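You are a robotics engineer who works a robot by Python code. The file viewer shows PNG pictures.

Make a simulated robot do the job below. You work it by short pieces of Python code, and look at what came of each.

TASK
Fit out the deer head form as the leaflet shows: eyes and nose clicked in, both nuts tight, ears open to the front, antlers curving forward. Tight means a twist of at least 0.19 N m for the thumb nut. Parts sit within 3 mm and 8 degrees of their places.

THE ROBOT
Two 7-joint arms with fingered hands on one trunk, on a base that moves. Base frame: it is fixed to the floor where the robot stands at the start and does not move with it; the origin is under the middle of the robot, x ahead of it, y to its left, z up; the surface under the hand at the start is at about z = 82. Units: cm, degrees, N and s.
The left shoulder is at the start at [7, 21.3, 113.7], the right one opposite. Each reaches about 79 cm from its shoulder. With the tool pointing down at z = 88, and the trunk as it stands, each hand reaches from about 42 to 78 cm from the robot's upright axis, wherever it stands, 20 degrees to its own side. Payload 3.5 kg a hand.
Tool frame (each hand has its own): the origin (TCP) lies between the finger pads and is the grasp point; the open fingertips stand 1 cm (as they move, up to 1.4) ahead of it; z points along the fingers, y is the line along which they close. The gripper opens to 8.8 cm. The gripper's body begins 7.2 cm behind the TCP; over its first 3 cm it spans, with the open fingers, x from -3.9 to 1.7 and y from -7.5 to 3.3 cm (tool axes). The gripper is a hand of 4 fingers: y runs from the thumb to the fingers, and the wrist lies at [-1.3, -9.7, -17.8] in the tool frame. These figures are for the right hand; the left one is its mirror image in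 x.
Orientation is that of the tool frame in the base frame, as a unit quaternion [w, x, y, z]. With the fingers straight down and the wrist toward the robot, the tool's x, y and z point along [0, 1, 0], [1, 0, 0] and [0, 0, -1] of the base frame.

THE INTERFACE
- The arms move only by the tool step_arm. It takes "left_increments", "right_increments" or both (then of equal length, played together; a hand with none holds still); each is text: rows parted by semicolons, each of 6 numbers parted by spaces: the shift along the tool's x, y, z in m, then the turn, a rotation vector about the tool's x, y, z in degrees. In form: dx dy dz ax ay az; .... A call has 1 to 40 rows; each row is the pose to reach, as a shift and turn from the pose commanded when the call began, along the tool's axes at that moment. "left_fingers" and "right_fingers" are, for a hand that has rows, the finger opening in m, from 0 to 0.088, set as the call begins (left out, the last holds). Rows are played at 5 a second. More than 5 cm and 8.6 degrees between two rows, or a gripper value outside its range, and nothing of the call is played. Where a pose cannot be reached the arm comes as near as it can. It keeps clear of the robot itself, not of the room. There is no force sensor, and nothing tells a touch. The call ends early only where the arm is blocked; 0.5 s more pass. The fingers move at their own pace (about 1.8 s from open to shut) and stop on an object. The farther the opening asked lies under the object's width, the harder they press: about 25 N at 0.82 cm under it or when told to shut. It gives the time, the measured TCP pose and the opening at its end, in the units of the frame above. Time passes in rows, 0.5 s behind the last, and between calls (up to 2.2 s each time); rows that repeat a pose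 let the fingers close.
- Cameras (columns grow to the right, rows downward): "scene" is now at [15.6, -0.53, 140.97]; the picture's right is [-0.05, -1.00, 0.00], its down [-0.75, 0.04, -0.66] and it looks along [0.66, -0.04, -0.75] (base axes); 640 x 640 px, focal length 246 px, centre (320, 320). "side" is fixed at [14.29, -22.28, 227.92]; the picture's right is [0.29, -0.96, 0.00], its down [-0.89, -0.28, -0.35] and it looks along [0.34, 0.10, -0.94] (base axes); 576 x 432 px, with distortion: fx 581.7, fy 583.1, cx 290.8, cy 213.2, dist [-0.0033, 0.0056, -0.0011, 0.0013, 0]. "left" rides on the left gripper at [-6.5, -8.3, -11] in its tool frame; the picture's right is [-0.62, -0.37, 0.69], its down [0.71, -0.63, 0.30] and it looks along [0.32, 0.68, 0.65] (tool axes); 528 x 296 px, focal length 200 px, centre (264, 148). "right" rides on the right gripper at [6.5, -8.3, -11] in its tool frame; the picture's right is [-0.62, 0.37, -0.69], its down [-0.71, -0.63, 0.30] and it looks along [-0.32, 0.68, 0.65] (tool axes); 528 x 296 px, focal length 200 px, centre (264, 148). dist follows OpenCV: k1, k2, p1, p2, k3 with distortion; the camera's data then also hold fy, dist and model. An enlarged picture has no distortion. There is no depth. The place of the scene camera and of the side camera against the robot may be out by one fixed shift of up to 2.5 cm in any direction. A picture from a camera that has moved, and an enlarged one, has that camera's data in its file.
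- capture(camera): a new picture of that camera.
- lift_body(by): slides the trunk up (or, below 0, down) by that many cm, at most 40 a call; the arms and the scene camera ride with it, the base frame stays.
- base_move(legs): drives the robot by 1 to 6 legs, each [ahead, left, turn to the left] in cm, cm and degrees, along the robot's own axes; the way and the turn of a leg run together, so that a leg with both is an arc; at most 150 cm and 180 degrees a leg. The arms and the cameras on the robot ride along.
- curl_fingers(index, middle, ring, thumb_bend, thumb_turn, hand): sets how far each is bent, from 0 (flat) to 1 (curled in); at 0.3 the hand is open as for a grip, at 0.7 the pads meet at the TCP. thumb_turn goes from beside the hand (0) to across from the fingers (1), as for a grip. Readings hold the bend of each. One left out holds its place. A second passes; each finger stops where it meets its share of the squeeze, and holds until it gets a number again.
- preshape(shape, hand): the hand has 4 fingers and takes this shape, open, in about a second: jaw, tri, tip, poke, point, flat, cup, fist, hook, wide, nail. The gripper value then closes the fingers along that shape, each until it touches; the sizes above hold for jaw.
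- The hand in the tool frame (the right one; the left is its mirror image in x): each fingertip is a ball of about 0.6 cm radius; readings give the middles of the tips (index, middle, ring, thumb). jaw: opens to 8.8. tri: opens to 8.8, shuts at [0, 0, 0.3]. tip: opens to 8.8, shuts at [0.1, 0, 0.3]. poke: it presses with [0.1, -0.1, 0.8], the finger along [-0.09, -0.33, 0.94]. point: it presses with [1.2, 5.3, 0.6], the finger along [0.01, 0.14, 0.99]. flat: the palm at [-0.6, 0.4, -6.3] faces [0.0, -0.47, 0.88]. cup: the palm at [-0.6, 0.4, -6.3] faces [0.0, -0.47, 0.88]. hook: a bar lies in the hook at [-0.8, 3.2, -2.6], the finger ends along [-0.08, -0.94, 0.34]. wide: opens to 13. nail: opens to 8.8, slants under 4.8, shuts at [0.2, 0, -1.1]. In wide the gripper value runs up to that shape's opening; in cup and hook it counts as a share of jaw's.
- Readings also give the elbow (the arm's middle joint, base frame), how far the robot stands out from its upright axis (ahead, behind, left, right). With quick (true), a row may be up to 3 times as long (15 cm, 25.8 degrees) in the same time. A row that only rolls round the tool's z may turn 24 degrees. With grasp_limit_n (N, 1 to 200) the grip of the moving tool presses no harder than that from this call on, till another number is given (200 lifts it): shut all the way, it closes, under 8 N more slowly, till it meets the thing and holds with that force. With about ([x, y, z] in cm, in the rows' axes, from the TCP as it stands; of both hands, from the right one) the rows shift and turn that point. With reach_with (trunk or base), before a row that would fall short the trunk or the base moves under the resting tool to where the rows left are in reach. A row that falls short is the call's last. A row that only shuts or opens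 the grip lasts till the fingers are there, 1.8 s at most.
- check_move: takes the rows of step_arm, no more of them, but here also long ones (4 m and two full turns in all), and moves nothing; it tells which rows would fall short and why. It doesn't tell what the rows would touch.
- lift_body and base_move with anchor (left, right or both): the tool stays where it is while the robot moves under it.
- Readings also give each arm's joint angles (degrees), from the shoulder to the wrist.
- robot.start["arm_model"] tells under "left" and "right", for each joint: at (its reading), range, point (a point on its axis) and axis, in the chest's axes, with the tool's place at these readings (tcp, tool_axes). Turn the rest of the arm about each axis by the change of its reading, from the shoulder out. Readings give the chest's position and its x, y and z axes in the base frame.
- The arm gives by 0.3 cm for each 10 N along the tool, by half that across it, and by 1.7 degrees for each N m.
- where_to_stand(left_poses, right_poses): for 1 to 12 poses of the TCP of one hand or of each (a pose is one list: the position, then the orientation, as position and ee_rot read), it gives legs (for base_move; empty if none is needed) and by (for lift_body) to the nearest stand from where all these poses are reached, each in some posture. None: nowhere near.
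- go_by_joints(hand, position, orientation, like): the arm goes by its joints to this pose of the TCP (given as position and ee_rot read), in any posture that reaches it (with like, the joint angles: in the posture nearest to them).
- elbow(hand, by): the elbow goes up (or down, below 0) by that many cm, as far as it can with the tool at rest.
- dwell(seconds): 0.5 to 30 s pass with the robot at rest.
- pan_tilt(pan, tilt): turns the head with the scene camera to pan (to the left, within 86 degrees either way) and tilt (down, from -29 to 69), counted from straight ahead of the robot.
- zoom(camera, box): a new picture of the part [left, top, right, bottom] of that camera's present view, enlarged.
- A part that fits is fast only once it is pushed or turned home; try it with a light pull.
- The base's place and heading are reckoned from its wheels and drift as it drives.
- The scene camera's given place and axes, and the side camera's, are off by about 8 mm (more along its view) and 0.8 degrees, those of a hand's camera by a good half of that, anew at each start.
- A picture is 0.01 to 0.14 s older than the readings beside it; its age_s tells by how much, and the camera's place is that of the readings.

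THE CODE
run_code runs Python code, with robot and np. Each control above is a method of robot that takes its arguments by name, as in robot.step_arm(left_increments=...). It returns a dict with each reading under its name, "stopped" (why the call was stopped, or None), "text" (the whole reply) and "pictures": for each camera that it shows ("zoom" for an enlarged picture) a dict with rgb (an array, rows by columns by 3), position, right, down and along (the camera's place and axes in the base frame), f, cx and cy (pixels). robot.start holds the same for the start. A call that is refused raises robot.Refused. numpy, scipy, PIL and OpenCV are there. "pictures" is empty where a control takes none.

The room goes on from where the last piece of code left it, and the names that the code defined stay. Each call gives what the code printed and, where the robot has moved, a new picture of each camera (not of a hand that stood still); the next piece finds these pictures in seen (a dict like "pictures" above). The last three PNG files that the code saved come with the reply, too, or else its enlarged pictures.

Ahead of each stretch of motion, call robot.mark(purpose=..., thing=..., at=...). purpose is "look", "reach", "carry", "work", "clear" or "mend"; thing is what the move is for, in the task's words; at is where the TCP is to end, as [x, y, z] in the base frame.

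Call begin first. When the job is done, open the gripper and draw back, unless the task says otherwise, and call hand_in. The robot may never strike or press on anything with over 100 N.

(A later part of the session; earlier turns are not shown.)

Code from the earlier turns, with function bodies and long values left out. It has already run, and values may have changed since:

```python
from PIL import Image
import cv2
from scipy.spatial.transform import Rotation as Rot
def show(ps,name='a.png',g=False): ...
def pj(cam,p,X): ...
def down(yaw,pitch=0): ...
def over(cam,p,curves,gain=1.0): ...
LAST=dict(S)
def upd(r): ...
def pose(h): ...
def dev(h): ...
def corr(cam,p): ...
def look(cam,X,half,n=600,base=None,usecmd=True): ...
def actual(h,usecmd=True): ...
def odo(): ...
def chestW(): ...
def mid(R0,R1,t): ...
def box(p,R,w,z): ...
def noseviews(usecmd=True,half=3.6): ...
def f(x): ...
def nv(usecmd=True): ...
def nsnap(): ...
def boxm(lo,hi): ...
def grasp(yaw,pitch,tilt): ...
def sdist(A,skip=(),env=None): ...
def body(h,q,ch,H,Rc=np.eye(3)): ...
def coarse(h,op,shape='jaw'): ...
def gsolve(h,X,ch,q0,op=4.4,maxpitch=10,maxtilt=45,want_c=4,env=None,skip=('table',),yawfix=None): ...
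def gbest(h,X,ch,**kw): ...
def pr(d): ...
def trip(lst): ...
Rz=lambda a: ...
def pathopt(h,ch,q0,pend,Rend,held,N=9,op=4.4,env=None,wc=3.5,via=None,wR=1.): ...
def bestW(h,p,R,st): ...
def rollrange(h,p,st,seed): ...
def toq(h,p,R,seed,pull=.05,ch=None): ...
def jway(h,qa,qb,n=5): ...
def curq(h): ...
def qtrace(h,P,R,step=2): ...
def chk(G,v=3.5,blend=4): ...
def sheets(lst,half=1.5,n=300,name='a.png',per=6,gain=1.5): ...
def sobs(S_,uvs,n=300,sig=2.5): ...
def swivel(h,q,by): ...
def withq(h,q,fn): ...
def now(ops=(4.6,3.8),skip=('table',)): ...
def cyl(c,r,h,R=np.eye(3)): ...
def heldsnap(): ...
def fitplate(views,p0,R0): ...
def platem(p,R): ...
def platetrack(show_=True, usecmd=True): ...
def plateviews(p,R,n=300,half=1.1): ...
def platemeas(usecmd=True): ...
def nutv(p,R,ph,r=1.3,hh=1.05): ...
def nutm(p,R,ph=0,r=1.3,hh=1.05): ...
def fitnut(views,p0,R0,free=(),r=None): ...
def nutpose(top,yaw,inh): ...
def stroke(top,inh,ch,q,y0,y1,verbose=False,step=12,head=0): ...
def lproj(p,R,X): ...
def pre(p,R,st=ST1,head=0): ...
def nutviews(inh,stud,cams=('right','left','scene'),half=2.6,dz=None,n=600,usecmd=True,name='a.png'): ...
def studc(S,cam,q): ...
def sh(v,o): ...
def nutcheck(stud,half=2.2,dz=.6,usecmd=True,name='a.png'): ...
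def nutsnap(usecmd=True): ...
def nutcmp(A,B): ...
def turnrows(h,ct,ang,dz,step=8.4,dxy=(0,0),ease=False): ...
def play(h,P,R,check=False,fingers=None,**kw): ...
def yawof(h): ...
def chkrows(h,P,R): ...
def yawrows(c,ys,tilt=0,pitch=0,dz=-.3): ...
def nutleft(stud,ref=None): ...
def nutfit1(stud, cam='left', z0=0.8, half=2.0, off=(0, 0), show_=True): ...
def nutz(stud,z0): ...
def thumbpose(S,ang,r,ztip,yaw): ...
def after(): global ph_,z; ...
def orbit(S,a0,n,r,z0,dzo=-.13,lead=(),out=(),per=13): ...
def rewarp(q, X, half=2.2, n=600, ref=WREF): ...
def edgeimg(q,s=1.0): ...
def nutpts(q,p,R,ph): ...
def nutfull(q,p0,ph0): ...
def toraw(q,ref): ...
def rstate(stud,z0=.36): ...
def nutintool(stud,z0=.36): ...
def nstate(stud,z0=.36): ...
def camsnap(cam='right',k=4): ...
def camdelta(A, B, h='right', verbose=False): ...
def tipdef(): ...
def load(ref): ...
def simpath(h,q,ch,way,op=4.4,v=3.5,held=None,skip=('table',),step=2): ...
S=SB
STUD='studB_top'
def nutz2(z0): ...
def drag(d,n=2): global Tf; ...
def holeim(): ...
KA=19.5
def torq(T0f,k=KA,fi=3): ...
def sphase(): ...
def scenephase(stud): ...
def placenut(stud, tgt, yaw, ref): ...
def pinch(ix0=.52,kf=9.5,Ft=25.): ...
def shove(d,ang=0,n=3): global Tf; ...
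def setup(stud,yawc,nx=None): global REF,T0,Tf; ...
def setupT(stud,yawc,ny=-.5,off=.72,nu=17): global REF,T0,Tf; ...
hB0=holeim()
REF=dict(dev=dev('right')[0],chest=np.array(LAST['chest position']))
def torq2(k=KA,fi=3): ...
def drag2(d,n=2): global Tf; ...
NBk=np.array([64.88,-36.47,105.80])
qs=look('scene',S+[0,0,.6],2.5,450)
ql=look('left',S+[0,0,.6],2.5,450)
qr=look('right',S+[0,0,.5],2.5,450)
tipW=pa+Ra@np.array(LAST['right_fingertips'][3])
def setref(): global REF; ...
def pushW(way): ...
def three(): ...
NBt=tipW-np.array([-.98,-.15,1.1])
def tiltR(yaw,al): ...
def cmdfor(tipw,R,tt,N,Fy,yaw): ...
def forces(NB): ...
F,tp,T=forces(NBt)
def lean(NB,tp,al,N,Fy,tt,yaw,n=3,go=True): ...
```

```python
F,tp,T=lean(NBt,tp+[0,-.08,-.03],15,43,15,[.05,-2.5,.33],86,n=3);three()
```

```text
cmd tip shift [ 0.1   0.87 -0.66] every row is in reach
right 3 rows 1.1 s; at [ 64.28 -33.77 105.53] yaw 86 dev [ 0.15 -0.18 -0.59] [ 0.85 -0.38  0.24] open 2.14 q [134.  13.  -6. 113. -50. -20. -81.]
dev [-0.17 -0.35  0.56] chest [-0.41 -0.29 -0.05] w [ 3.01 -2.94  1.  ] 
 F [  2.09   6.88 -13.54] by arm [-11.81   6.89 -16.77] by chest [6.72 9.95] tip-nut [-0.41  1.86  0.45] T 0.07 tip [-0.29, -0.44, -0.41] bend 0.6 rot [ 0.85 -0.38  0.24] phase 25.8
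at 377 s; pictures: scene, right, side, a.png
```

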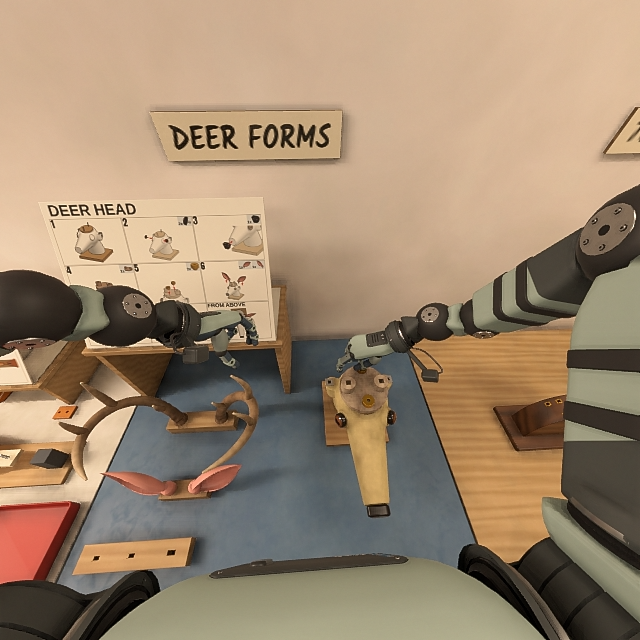

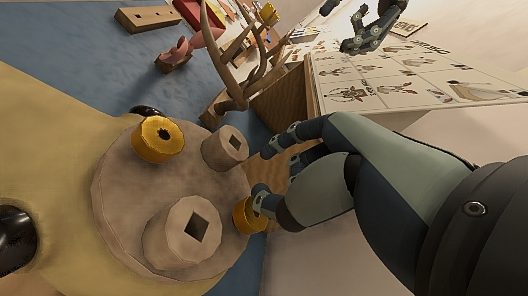

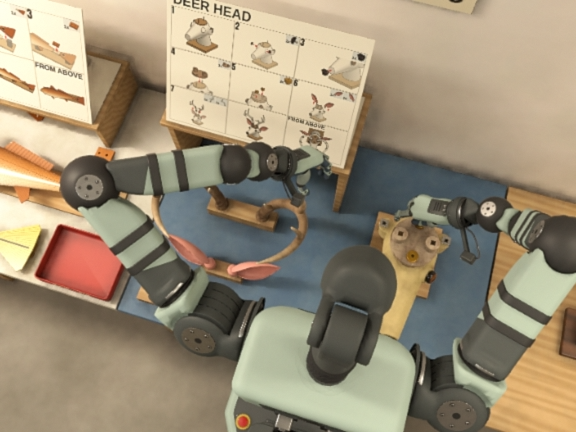

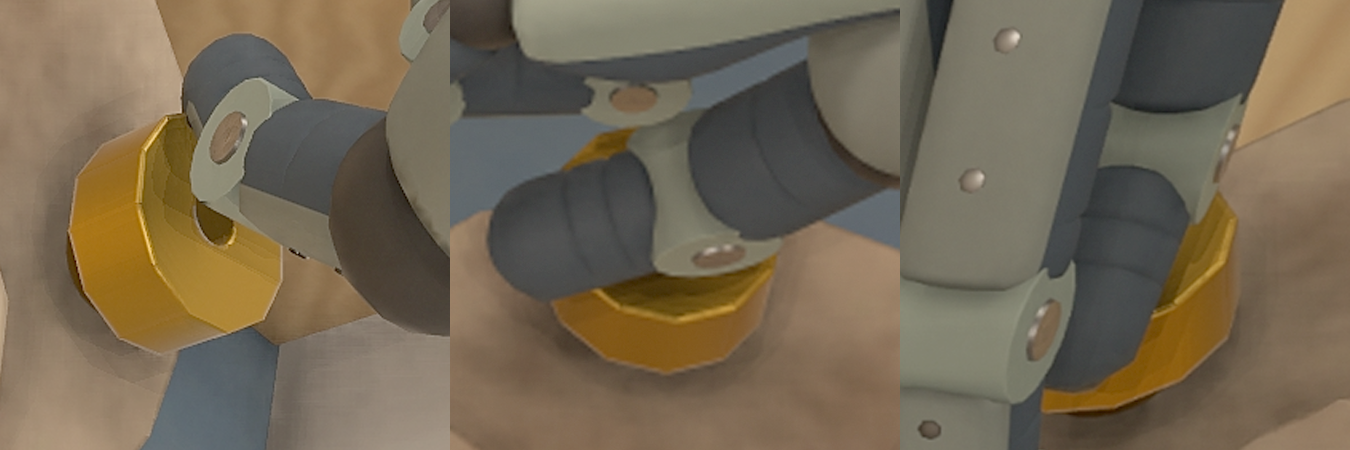

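```python
robot.mark(purpose='mend',thing='second thumb nut',at=[66.2,-30.6,106.9])
p0,R0=pose('right');Rg=down(88)
tipT=np.array([0,-5.7,-.2]);cont=NBt+[1.0,.3,0]
pg=cont+[0,0,.6+.7]-Rg@tipT
P=np.array([p0+[0,-.2,1.3],p0*.7+pg*.3+[0,0,1.8],p0*.3+pg*.7+[0,0,1.0],pg+[0,0,.4]]);Rr=np.array([R0,mid(R0,Rg,.4),mid(R0,Rg,.75),Rg])
print(NBt,P,chkrows('right',P,Rr))
r=play('right',P,Rr)
upd(robot.curl_fingers(thumb_bend=.22,hand='right'))
im=nstate(STUD);print(scenephase(STUD),LAST['right_bend'],LAST['chest axes'])
three();show([over('scene',look('scene',S+[0,2,4],6,640),[],1.6),holeim().repeat(1,0)[:300].repeat(1,1)] if False else [over('scene',look('scene',S+[0,2,4],6,600),[],1.6),np.vstack([hB0,holeim()])],'b.png')
```

```text
[ 64.77 -36.49 105.89] [[ 64.28 -33.97 106.83]
 [ 64.79 -32.79 107.77]
 [ 65.46 -31.48 107.56]
 [ 65.97 -30.49 107.39]] every row is in reach
right 4 rows 1.4 s; at [ 65.97 -30.49 107.39] yaw 88 dev [0.1  0.04 0.02] [0.   0.23 0.2 ] open 1.66 q [139.  -1.   0. 108. -41. -22. -68.]
yaw 88.0 phase 26.5 phase-yaw 28.5 nut in tool [ 0.82 -6.11  1.55] dev [0.11 0.04 0.02] [-0.11  0.23  0.2 ] tips [[0.52, 3.04, 0.31], [-0.78, -0.65, -4.88], [0.11, -5.17, 0.13]] chest [21.3, -23.83, 127.02]
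26.8 [0.49, 1.0, 0.95, 0.36, 0.98] [[1.0, 0.0064, -0.0029], [-0.0064, 1.0, -0.0007], [0.0029, 0.0008, 1.0]]
at 379 s; pictures: scene, right, side, a.png, b.png
```

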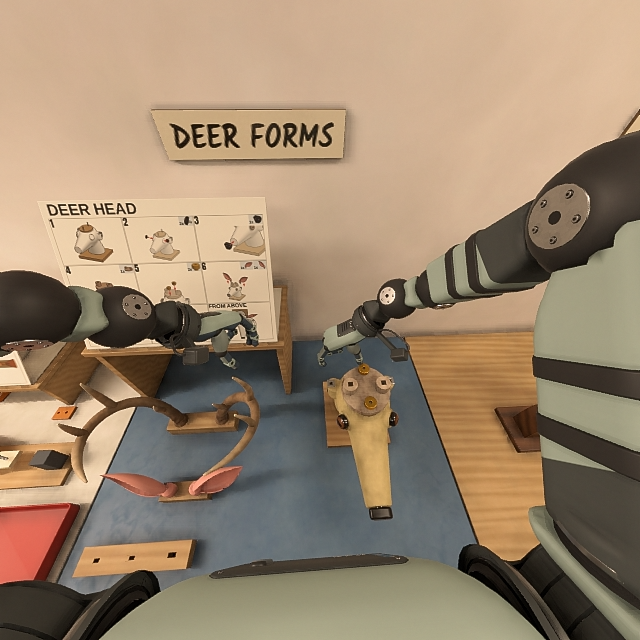

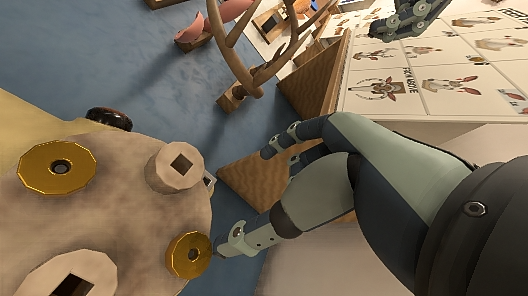

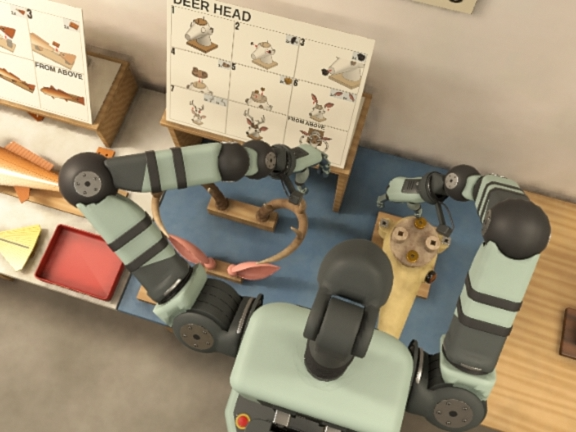

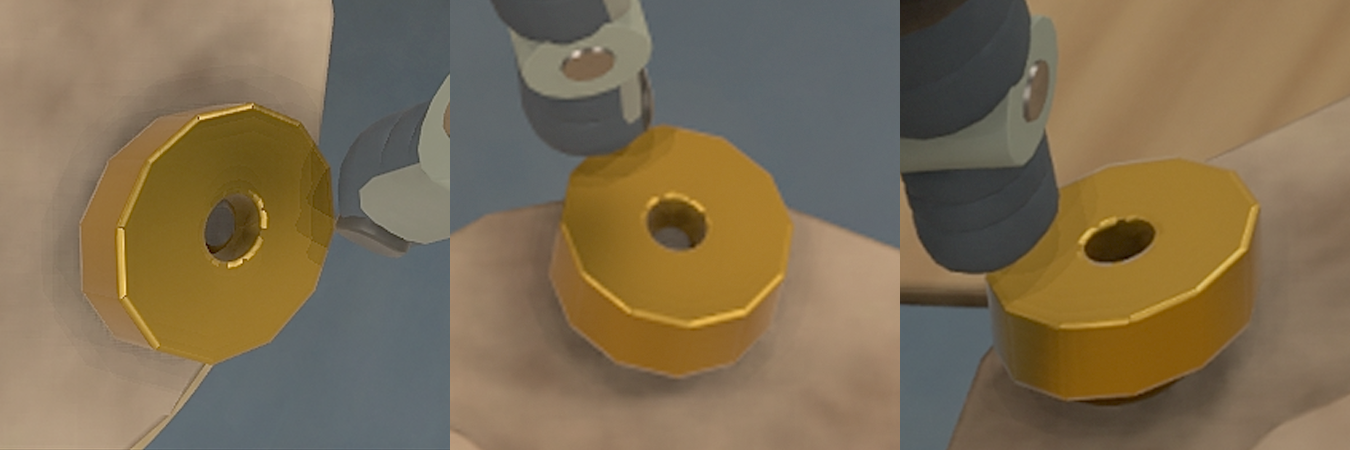

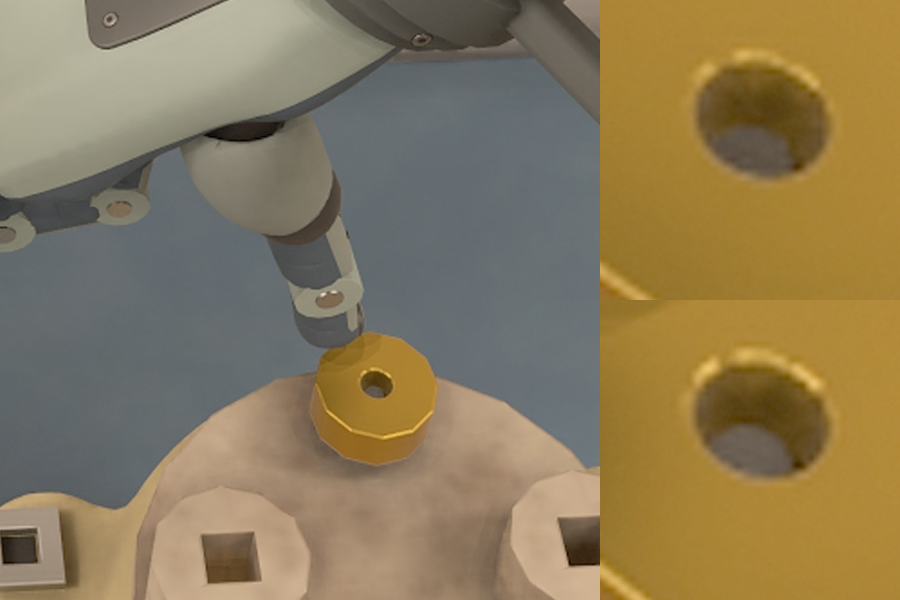

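```python
qs=look('scene',S+[0,0,.6],2.5,450);ql=look('left',S+[0,0,.6],2.5,450);qr=look('right',S+[0,0,.5],2.5,450)
Q=dict(scene=qs,left=ql,right=qr);N_=dict(scene=(227,222),left=(219,240),right=(236,230));T_=dict(scene=(135,98),left=(78,210),right=(412,178))
for cams in (['scene','left'],['scene','left','right'],['left','right'],['scene','right']):
    a=trip([(c,Q[c],N_[c]) for c in cams]);b=trip([(c,Q[c],T_[c]) for c in cams]);print(cams,a,b,b-a)
pa,Ra=actual('right');tipW=pa+Ra@np.array(LAST['right_fingertips'][3]);print(tipW-NBt,tipW-NBk)
for c in Q: print(c,pj(c,Q[c],tipW))
show([qr,qs,ql],g=True)
```

```text
['scene', 'left'] [ 64.82 -36.64 105.7 ] [ 65.68 -35.58 107.07] [0.87 1.06 1.37]
['scene', 'left', 'right'] [ 64.79 -36.57 105.81] [ 65.65 -35.48 107.23] [0.86 1.08 1.42]
['left', 'right'] [ 64.79 -36.53 105.8 ] [ 65.68 -35.44 107.25] [0.89 1.09 1.45]
['scene', 'right'] [ 64.73 -36.57 106.  ] [ 65.55 -35.5  107.43] [0.83 1.07 1.43]
[0.81 0.88 1.3 ] [0.7  0.86 1.39]
scene [[140.49  99.29]]
left [[ 89.43 199.91]]
right [[389.92 184.58]]
at 379 s; pictures: a.png
```

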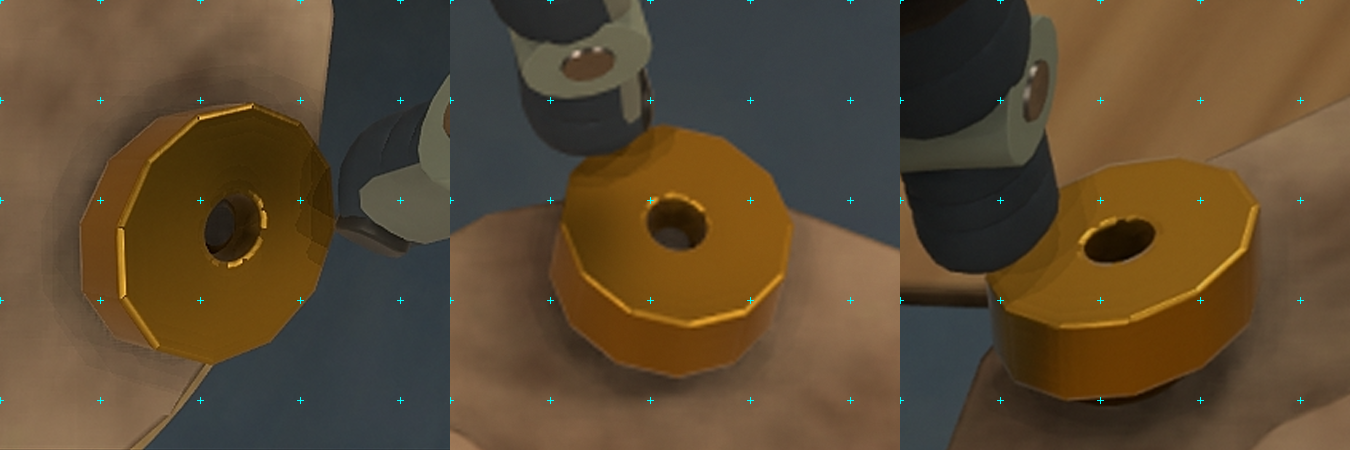

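```python
C_=tipW+[0,1,3]
a=look('scene',C_,5,500);b=look('left',C_,5,500);c=look('right',C_,5,500)
show([over('scene',a,[],1.6),over('left',b,[],1.6),over('right',c,[],1.6)],g=True)
```

```text
at 379 s; pictures: a.png
```

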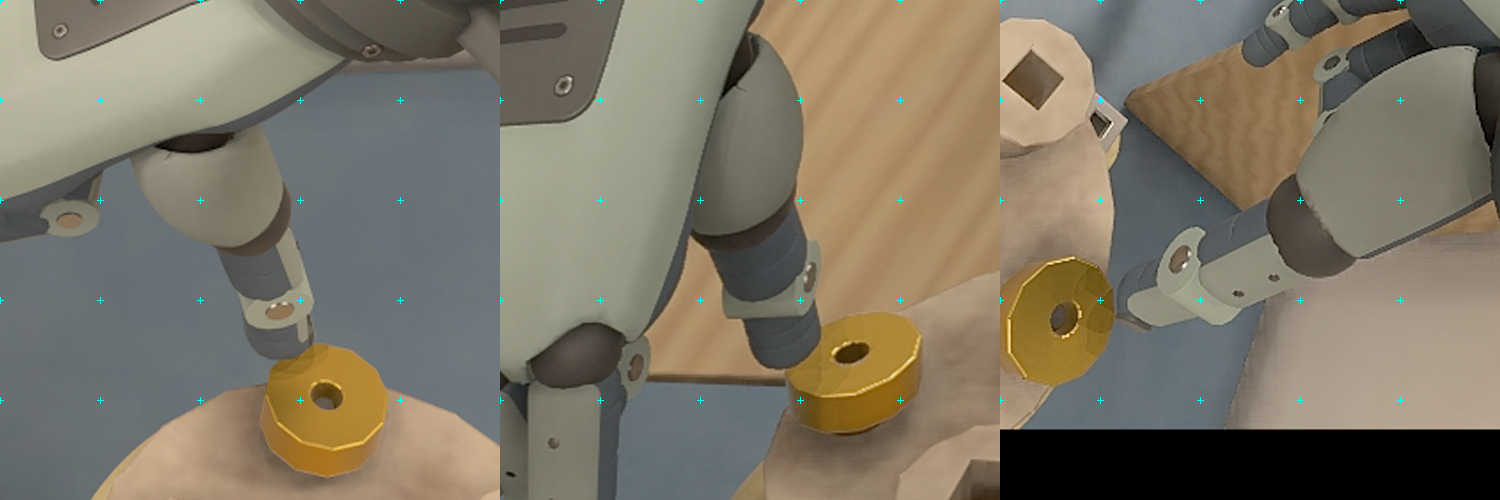

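```python
pa,Ra=actual('right')
for nm,u1,u2,u3 in [('tip',(277,330),(281,342),(140,288)),('pin',(280,310),(310,277),(181,260)),('mcp',(243,215),(245,205),(318,222)),('base',(195,125),(235,70),(495,100))]:
    X=trip([('scene',a,u1),('left',b,u2),('right',c,u3)]);X2=trip([('scene',a,u1),('right',c,u3)]);print(nm,Ra.T@(X-pa),Ra.T@(X2-pa))
```

```text
tip [ 0.1  -5.04  0.25] [ 0.25 -5.07  0.05]
pin [ 0.86 -4.79 -1.73] [ 0.88 -4.8  -1.84]
mcp [ 0.36 -3.75 -4.41] [ 0.45 -3.81 -4.62]
base [ 1.13 -2.44 -8.05] [ 1.03 -2.44 -8.14]
at 379 s; pictures: none, as the robot has not moved
```

```python
robot.mark(purpose='work',thing='second thumb nut',at=[66.0,-32.0,104.2])
setref();NBt=tipW-np.array([.85,1.0,1.38])
tt=np.array(LAST['right_fingertips'][3]);R=tiltR(88,-6);p0,R0=pose('right')
c0=NBt+[.98,.27,0]
P=np.array([c0+[0,.1,.9]-mid(R0,R,.7)@tt,c0+[0,0,.6]-R@tt,cmdfor(c0+[0,0,.47],R,tt,20,-7,88),cmdfor(c0+[0,0,.42],R,tt,40,-15,88)]);Rr=np.array([mid(R0,R,.7),R,R,R])
print(P,chkrows('right',P,Rr))
play('right',P,Rr);F,tp,T=forces(NBt);three()
```

```text
[[ 66.   -31.08 106.46]
 [ 66.   -31.19 106.  ]
 [ 66.06 -31.66 105.06]
 [ 66.13 -32.18 104.2 ]] every row is in reach
right 4 rows 1.3 s; at [ 66.13 -32.18 104.2 ] yaw 88 dev [ 0.23  0.44 -1.07] [ 1.79 -0.47 -0.12] open 7.16 q [138.  -6.  -1. 107. -37. -22. -68.]
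dev [-0.1   0.51  1.04] chest [-0.37  0.44  0.  ] w [-3.14 -3.51  0.61] 
 F [  0.04  -7.28 -25.46] by arm [-12.05  -4.88 -28.35] by chest [  0.14 -11.07] tip-nut [ 0.89 -0.73  0.15] T 0.06 tip [0.1, -5.77, -0.14] bend 0.25 rot [ 1.79 -0.47 -0.12] phase 26.7
at 380 s; pictures: scene, right, side, a.png
```

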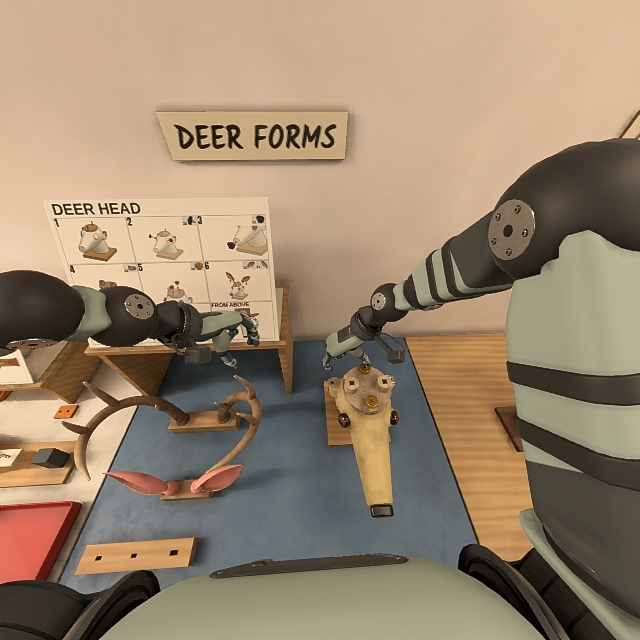

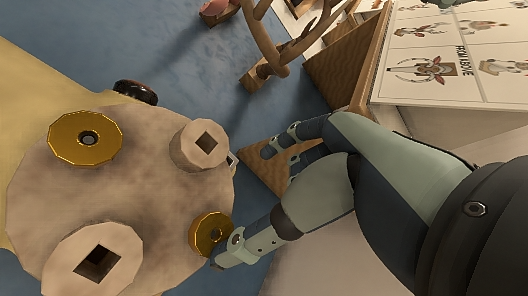

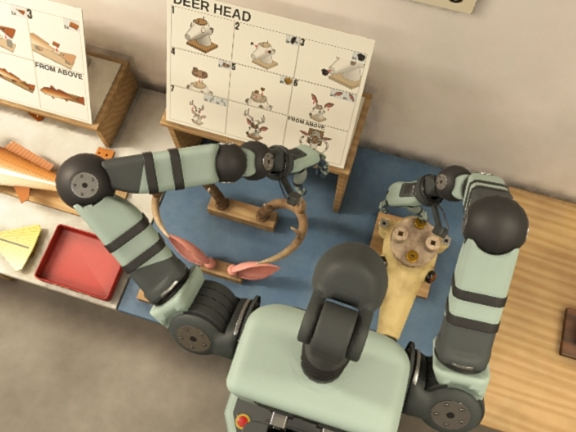

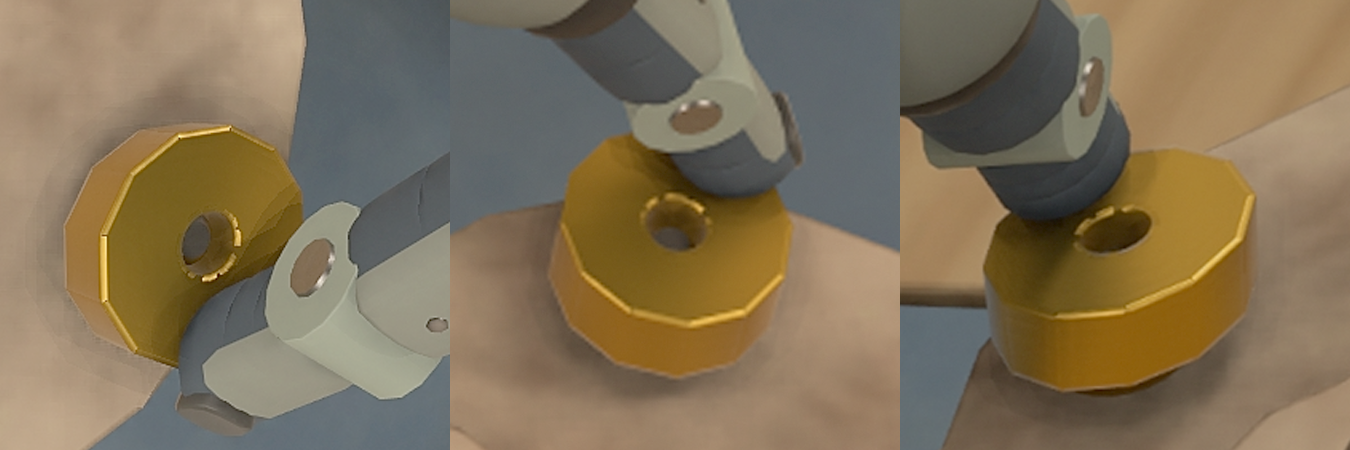

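```python
BASE_T=np.array([0,-2.44,-8.1])
def forces(NB):
    p,R=pose('right');dv,rv=dev('right');d=R@dv-REF['devW'];Ra=R@Rot.from_rotvec(np.radians(rv)).as_matrix();c=np.array(LAST['chest position']);A=np.array(LAST['chest axes']).T
    w=Rot.from_matrix(A@REF['ax'].T).as_rotvec();dc=c-REF['chest'];rel=p-c;arm=d-dc-np.cross(w,rel);N=arm[2]/.03;N2=d[2]/.039
    Fc=-(dc[:2]+rel[:2]*N2/105/30)*30
    tt=np.array(LAST['right_fingertips'][3]);tip=p+d+Ra@tt-NB;ax=Ra@(tt-BASE_T);Fg=N2*ax/-ax[2]
    tq=lambda F:-(tip[0]*F[1]-tip[1]*F[0])/100
    print('dev',d,'chest',dc,'w',w*1000,'rot',rv,'\n N %.0f / %.0f / by wrist %.0f'%(N,N2,rv[0]/.069),'F by chest',Fc,'by thumb line',Fg,'angle %.1f'%np.degrees(np.arctan(np.hypot(*ax[:2])/-ax[2])),'\n tip-nut',tip,'r %.2f'%np.hypot(*tip[:2]),'T %.2f / %.2f'%(tq(Fc),tq(Fg)),'tip',tt,'bend',LAST['right_bend'][3],'phase',scenephase(STUD))
    return Fg,tip
def cmd2(c,N,ang,yaw,tt=np.array([.1,-5.77,-.14])):
    a0=np.degrees(np.arctan2(-(tt-BASE_T)[1],(tt-BASE_T)[2]));Ra=tiltR(yaw,a0-ang);R=tiltR(yaw,a0-ang-.069*N);y=down(yaw)[:,1];Ft=N*np.tan(np.radians(ang))
    z=.6-.3*(N/30)**.5 if N>=0 else .6
    return c+[0,0,z]-Ra@tt-np.array([-.004*N,0,.039*N])-.039*Ft*y,R
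F,tp=forces(NBt)
def tri3(T_,N_):
    Q=dict(scene=look('scene',S+[0,0,.6],2.5,450),left=look('left',S+[0,0,.6],2.5,450),right=look('right',S+[0,0,.5],2.5,450))
    for cams in (['scene','left'],['scene','left','right']):
        a=trip([(c,Q[c],N_[c]) for c in cams]);b=trip([(c,Q[c],T_[c]) for c in cams]);print(cams,b-a)
tri3(dict(scene=(285,140),left=(172,152),right=(248,348)),dict(scene=(227,221),left=(214,230),right=(210,245)))
print(cmd2(NBt+tp*[1,1,0],26.5,27,88)[0],pose('right')[0])
```

```text
dev [-0.1   0.51  1.04] chest [-0.37  0.44  0.  ] w [-3.14 -3.51  0.61] rot [ 1.79 -0.47 -0.12] 
 N 28 / 27 / by wrist 26 F by chest [ -0.38 -10.97] by thumb line [ -0.65 -15.69 -26.67] angle 30.5 
 tip-nut [ 1.01 -0.75  0.35] r 1.26 T 0.11 / 0.16 tip [ 0.1  -5.77 -0.14] bend 0.25 phase 26.7
['scene', 'left'] [ 0.73 -0.72  0.43]
['scene', 'left', 'right'] [ 0.73 -0.69  0.49]
[ 66.12 -32.15 104.52] [ 66.13 -32.18 104.2 ]
at 380 s; pictures: 1678_zoom.png, 1679_zoom.png, 1680_zoom.png
```

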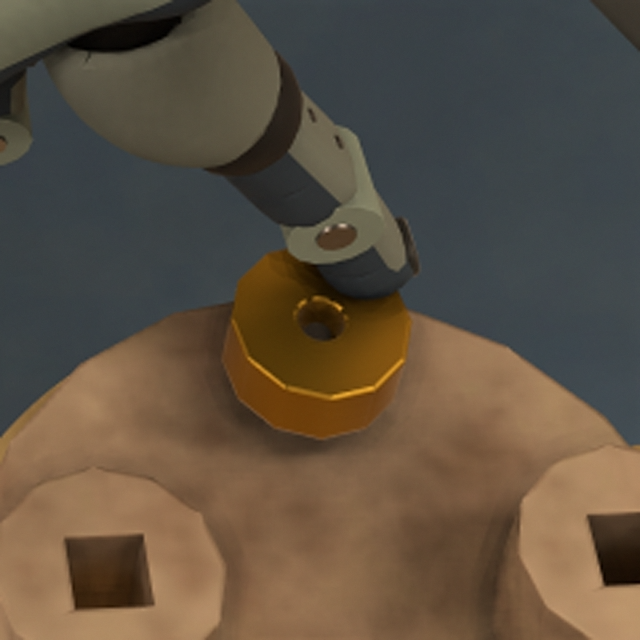

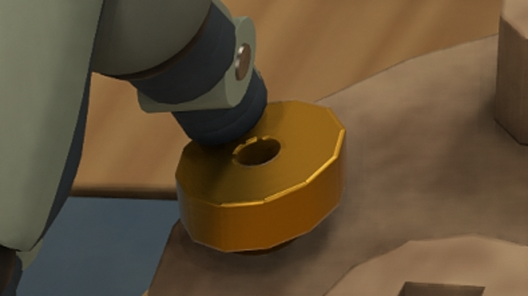

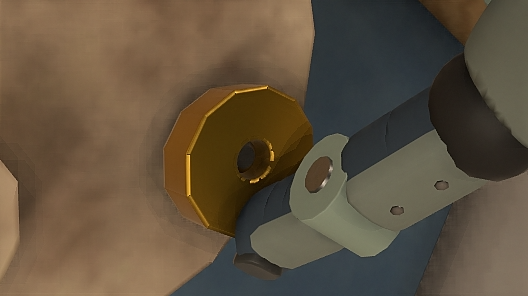

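```python
def cmd2(c,N,ang,yaw,tt=np.array([.1,-5.77,-.14])):
    a0=np.degrees(np.arctan2(-(tt-BASE_T)[1],(tt-BASE_T)[2]));Ra=tiltR(yaw,a0-ang);R=tiltR(yaw,a0-ang+.069*N);y=down(yaw)[:,1];Ft=N*np.tan(np.radians(ang))
    z=.6-.25*(N/27)**.5
    return c+[0,0,z]-Ra@tt-np.array([-.004*N,0,.039*N])-.036*Ft*y,R
print(cmd2(NBt+tp*[1,1,0],26.7,30.5,88)[0],pose('right')[0])
NBt=NBt+[.17,0,0];c0=NBt+[1.0,.2,0];cOld=NBt+[.84,-.75,0]
a_=cmd2(cOld,0,26,88);b_=cmd2(c0,0,21,88);c_=cmd2(c0,15,21,88);d_=cmd2(c0,30,21.5,88);e_=cmd2(c0,44,22,88)
P=np.array([a_[0]+[0,0,.35],b_[0]+[0,0,.35],b_[0],c_[0],d_[0],e_[0]]);Rr=np.array([a_[1],b_[1],b_[1],c_[1],d_[1],e_[1]])
print(P,chkrows('right',P,Rr))
play('right',P,Rr);F,tp=forces(NBt);three()
```

```text
[ 66.12 -32.23 104.2 ] [ 66.13 -32.18 104.2 ]
[[ 66.04 -31.61 106.29]
 [ 66.2  -30.64 106.79]
 [ 66.2  -30.64 106.44]
 [ 66.25 -30.85 105.67]
 [ 66.3  -31.07 104.96]
 [ 66.35 -31.28 104.31]] every row is in reach
right 6 rows 1.7 s; at [ 66.35 -31.28 104.31] yaw 88 dev [ 0.21  1.05 -1.86] [ 2.93 -0.67 -0.05] open 7.06 q [136.   0.  -1. 107. -42. -21. -70.]
dev [-0.07  0.89  1.95] chest [-0.51  0.71  0.04] w [-5.13 -4.72  0.91] rot [ 2.93 -0.67 -0.05] 
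 N 55 / 50 / by wrist 42 F by chest [ -6.36 -17.42] by thumb line [ -6.59 -18.32 -49.92] angle 21.3 
 tip-nut [0.14 0.72 0.49] r 0.73 T -0.02 / -0.02 tip [ 1.05 -5.53 -0.14] bend 0.35 phase 26.7
at 382 s; pictures: scene, right, side, a.png
```

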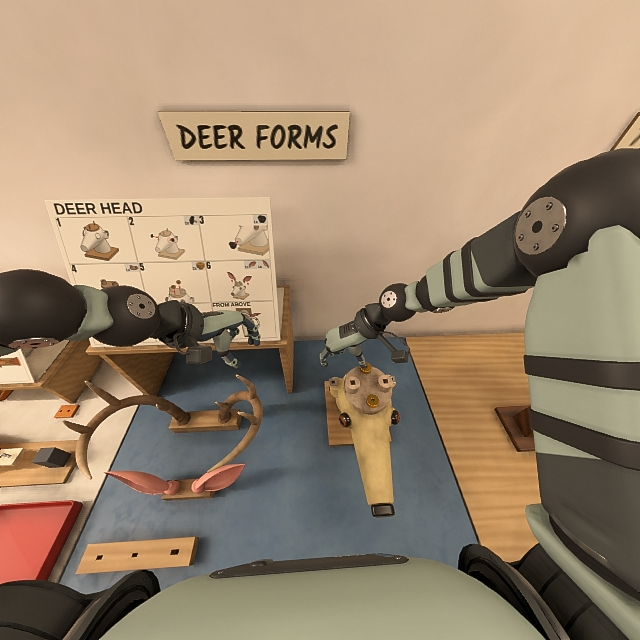

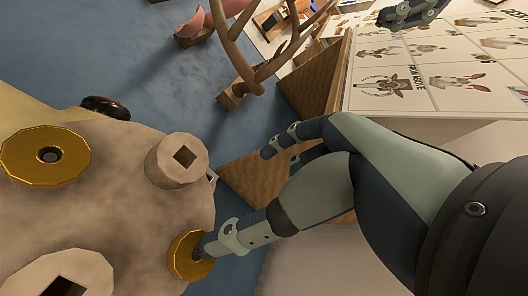

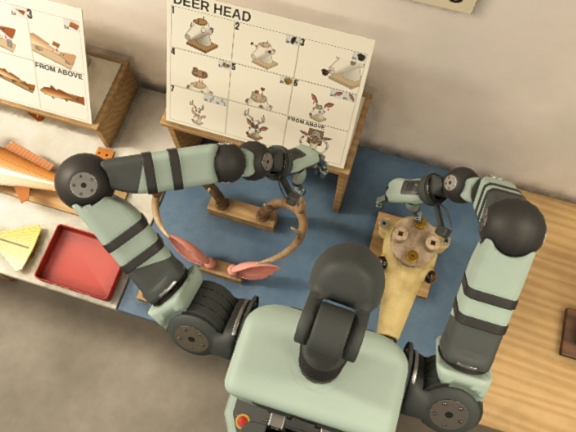

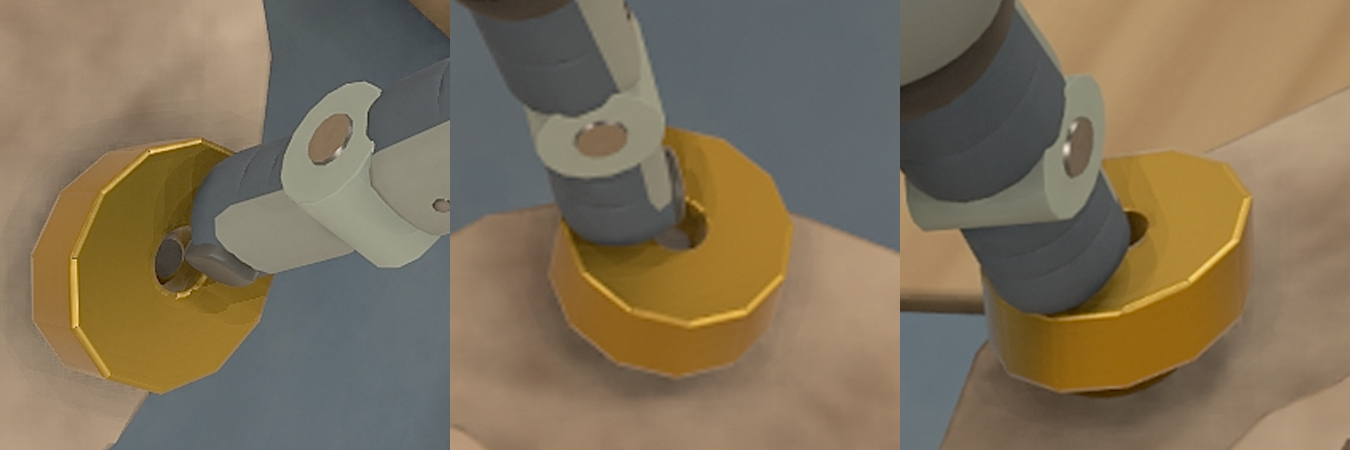

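```python
print(LAST['right_bend'],LAST['right_fingertips'])
pa,Ra=actual('right');tipW=pa+Ra@np.array(LAST['right_fingertips'][3]);C_=S+[0,2,4]
a=look('scene',C_,5,500);b=look('left',C_,5,500);c=look('right',C_,5,500)
show([over('scene',a,[],1.6),over('left',b,[],1.6),over('right',c,[],1.6)],g=True)
```

```text
[0.49, 1.0, 0.95, 0.35, 0.92] [[0.52, 3.04, 0.31], [-0.78, -0.65, -4.88], [-2.13, -0.65, -4.72], [1.05, -5.53, -0.14]]
at 382 s; pictures: a.png
```

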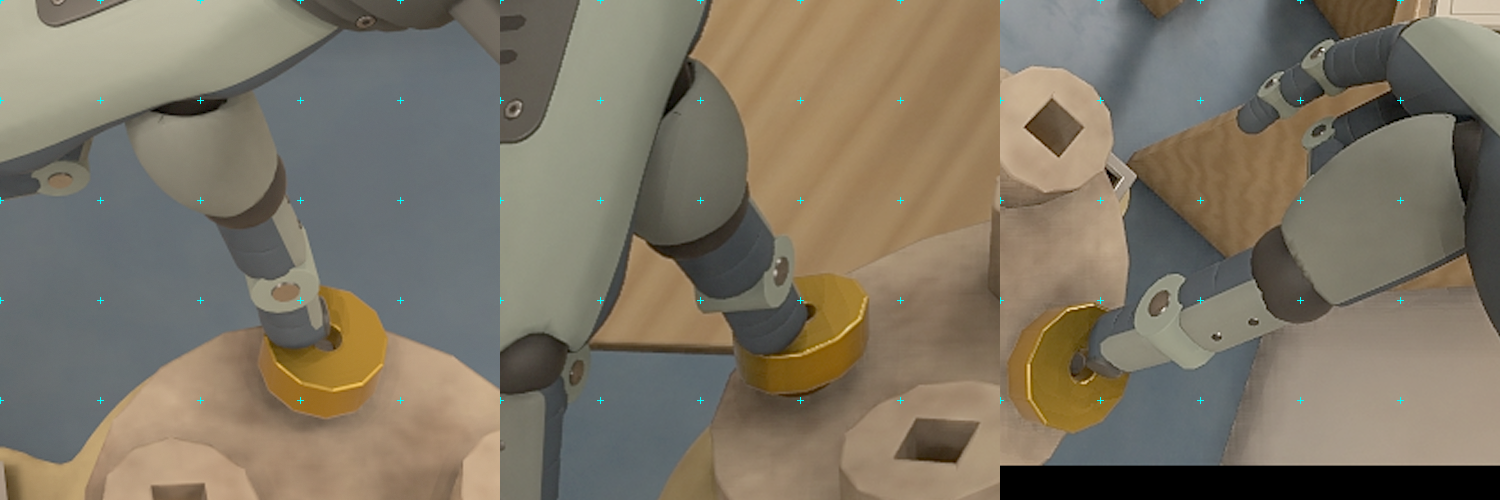

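```python
robot.mark(purpose='mend',thing='second thumb nut',at=[66.2,-30.7,106.9])
P=np.array([d_[0],c_[0],b_[0]+[0,0,-.1],b_[0]+[0,0,.5]]);Rr=np.array([d_[1],c_[1],b_[1],b_[1]])
play('right',P,Rr);F,tp=forces(NBt);print(LAST['right_bend']);three()
```

```text
right 4 rows 1.3 s; at [ 66.2  -30.64 106.94] yaw 88 dev [ 0.11  0.05 -0.04] [ 0.1   0.14 -0.03] open 6.31 q [138.   0.  -0. 108. -42. -22. -69.]
dev [0.   0.01 0.06] chest [ 0.07  0.16 -0.09] w [-0.05 -0.2  -0.2 ] rot [ 0.1   0.14 -0.03] 
 N 5 / 2 / by wrist 1 F by chest [-2.77 -4.7 ] by thumb line [-0.21 -0.37 -1.56] angle 15.2 
 tip-nut [0.1  1.32 0.82] r 1.32 T -0.03 / -0.00 tip [ 1.04 -4.7   0.24] bend 0.35 phase 26.9
[0.49, 1.0, 0.95, 0.35, 0.91]
at 383 s; pictures: scene, right, left, side, a.png
```

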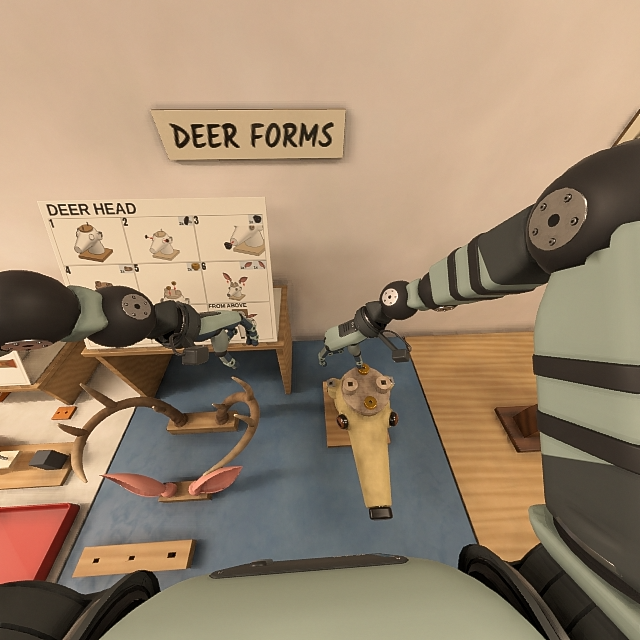

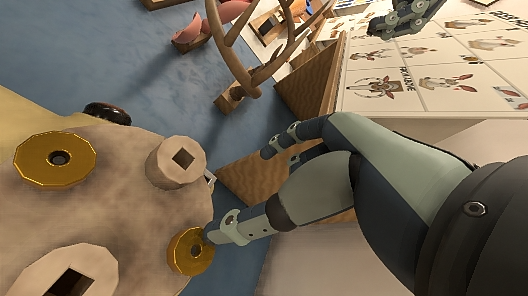

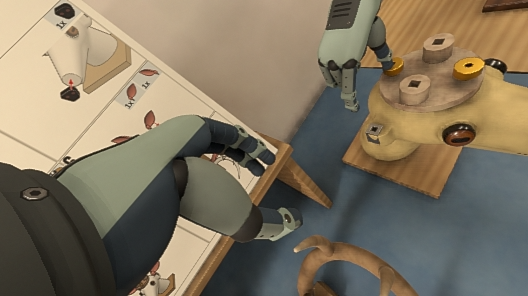

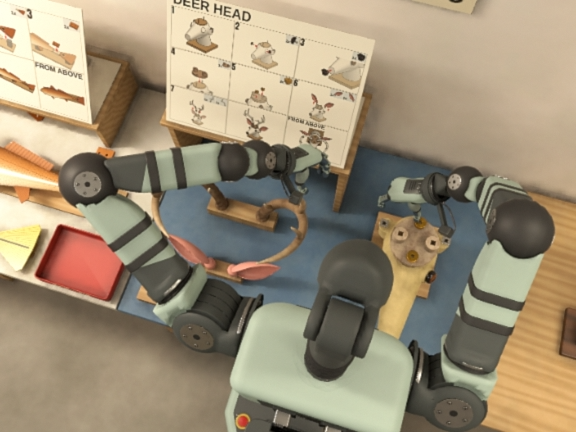

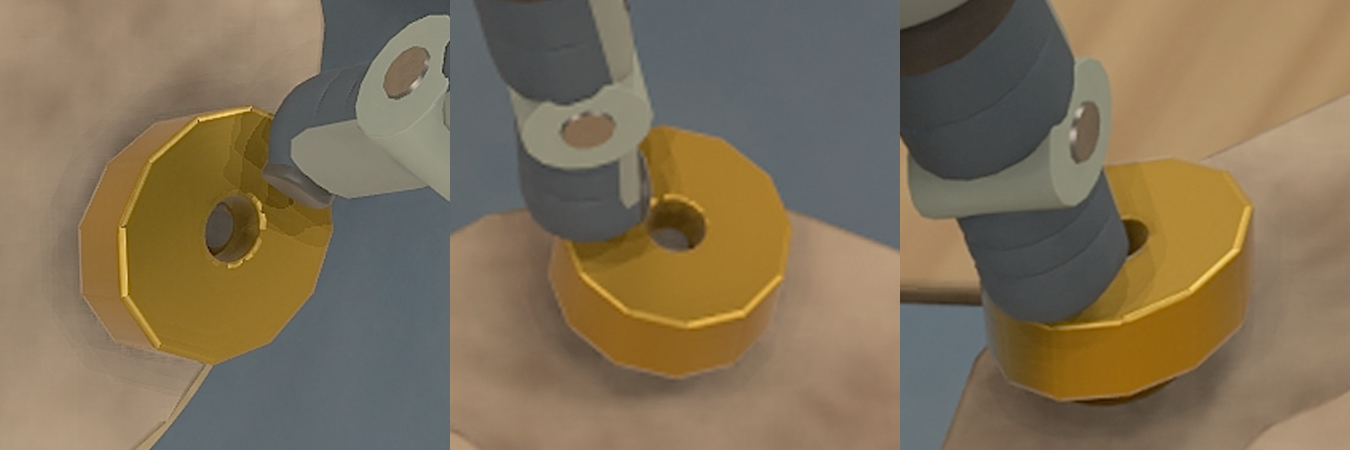

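```python
tri3(dict(scene=(135,183),left=(160,256),right=(340,140)),dict(scene=(227,222),left=(212,232),right=(236,230)))
pa,Ra=actual('right');tipW=pa+Ra@np.array(LAST['right_fingertips'][3]);print(tipW-NBt,pose('right')[0]+pose('right')[1]@np.array(LAST['right_fingertips'][3])-NBt)
Q=dict(scene=look('scene',S+[0,0,.6],2.5,450),left=look('left',S+[0,0,.6],2.5,450),right=look('right',S+[0,0,.5],2.5,450))
N_=dict(scene=(227,222),left=(212,232),right=(236,230))
def ballim(Q,N_,rel):
    ims=[]
    for c in('right','scene','left'):
        q=Q[c];off=np.array(N_[c])-pj(c,q,NBt)[0];im=over(c,q,[],1.6);u=pj(c,q,NBt+rel)[0]+off
        rr=.6*q['f']/((NBt+rel-corr(c,q)['position'])@corr(c,q)['along']);cv2.circle(im,(int(u[0]),int(u[1])),int(rr),(0,255,0),1);ims.append(im)
    return np.hstack(ims)
Image.fromarray(np.vstack([ballim(Q,N_,np.array([.1,1.15,.85]))])).save('a.png')
```

```text
['scene', 'left'] [0.05 1.12 0.76]
['scene', 'left', 'right'] [0.09 1.13 0.8 ]
[0.02 1.36 0.72] [0.1  1.31 0.75]
at 383 s; pictures: a.png
```

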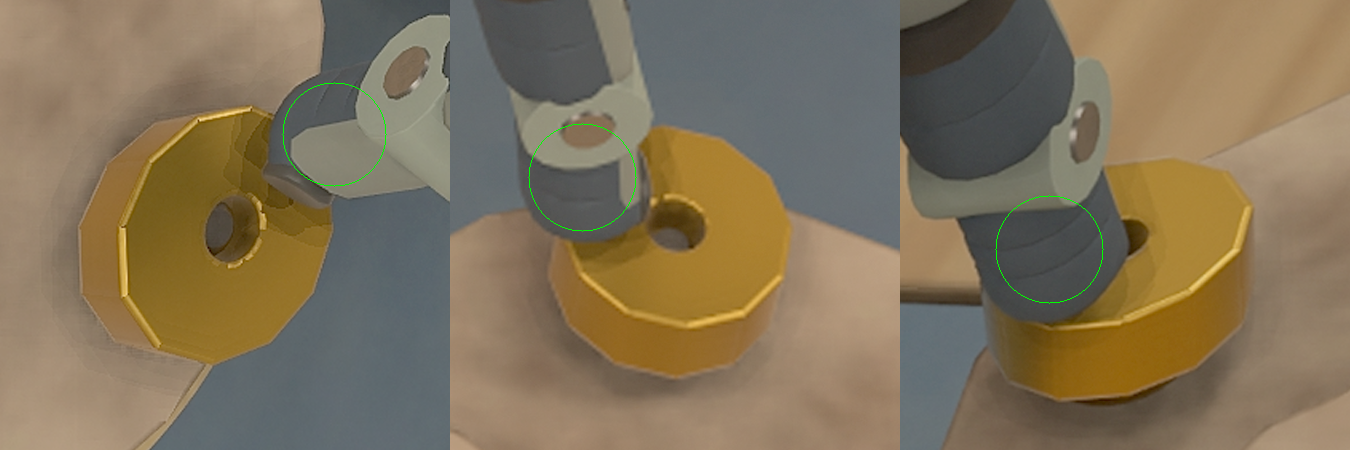

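```python
robot.mark(purpose='work',thing='second thumb nut',at=[67.2,-33.0,104.8])
NBt=NBt+[.02,.1,-.03];TT=np.array([1.04,-4.72,.22])
def cmd3(c,N,ang,yaw,tt=None):
    tt=TT if tt is None else tt
    a0=np.degrees(np.arctan2(-(tt-BASE_T)[1],(tt-BASE_T)[2]));Ra=tiltR(yaw,a0-ang);R=tiltR(yaw,a0-ang+.052*N)
    Ra=Ra@Rot.from_rotvec([0,np.radians(-.013*N),0]).as_matrix();ax=Ra@(tt-BASE_T);F=N*ax/-ax[2]
    z=.6-.13*(N/50)**.5
    return c+[0,0,z]-Ra@tt-np.array([-.005*N-.03*F[0],-.048*F[1],.039*N]),R
YW=88;c0=NBt+[1.02,-.1,0]
w=[cmd3(c0,N,21,YW) for N in(0,0,0,12,24,35,45)];P=np.array([x[0] for x in w]);Rr=np.array([x[1] for x in w])
p0,R0=pose('right');P[0]=(p0+P[0]+[0,0,.5])/2+[0,0,.1];Rr[0]=mid(R0,Rr[0],.5);P[1]+=[0,0,.35]
print(P,chkrows('right',P,Rr))
play('right',P,Rr);F,tp=forces(NBt);print(LAST['right_bend']);three()
```

```text
[[ 66.67 -31.28 106.89]
 [ 67.14 -31.93 106.48]
 [ 67.14 -31.93 106.13]
 [ 67.15 -32.15 105.61]
 [ 67.16 -32.36 105.11]
 [ 67.17 -32.56 104.67]
 [ 67.18 -32.75 104.27]] every row is in reach
right 7 rows 1.8 s; at [ 67.18 -32.75 104.27] yaw 88 dev [-0.21 -0.36  0.17] [ 0.68  0.05 -0.03] open 6.58 q [135.  -2.  -2. 105. -40. -23. -70.]
dev [ 0.3  -0.43 -0.12] chest [ 0.25 -0.14 -0.03] w [ 1.74  1.31 -0.7 ] rot [ 0.68  0.05 -0.03] 
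 N -1 / -3 / by wrist 10 F by chest [-6.14  3.94] by thumb line [0.48 1.26 3.13] angle 23.4 
 tip-nut [ 1.29 -1.76 -1.38] r 2.18 T 0.06 / -0.02 tip [ 1.11 -5.14  0.1 ] bend 0.37 phase 26.9
[0.49, 1.0, 0.95, 0.37, 0.92]
at 385 s; pictures: scene, right, left, side, a.png
```

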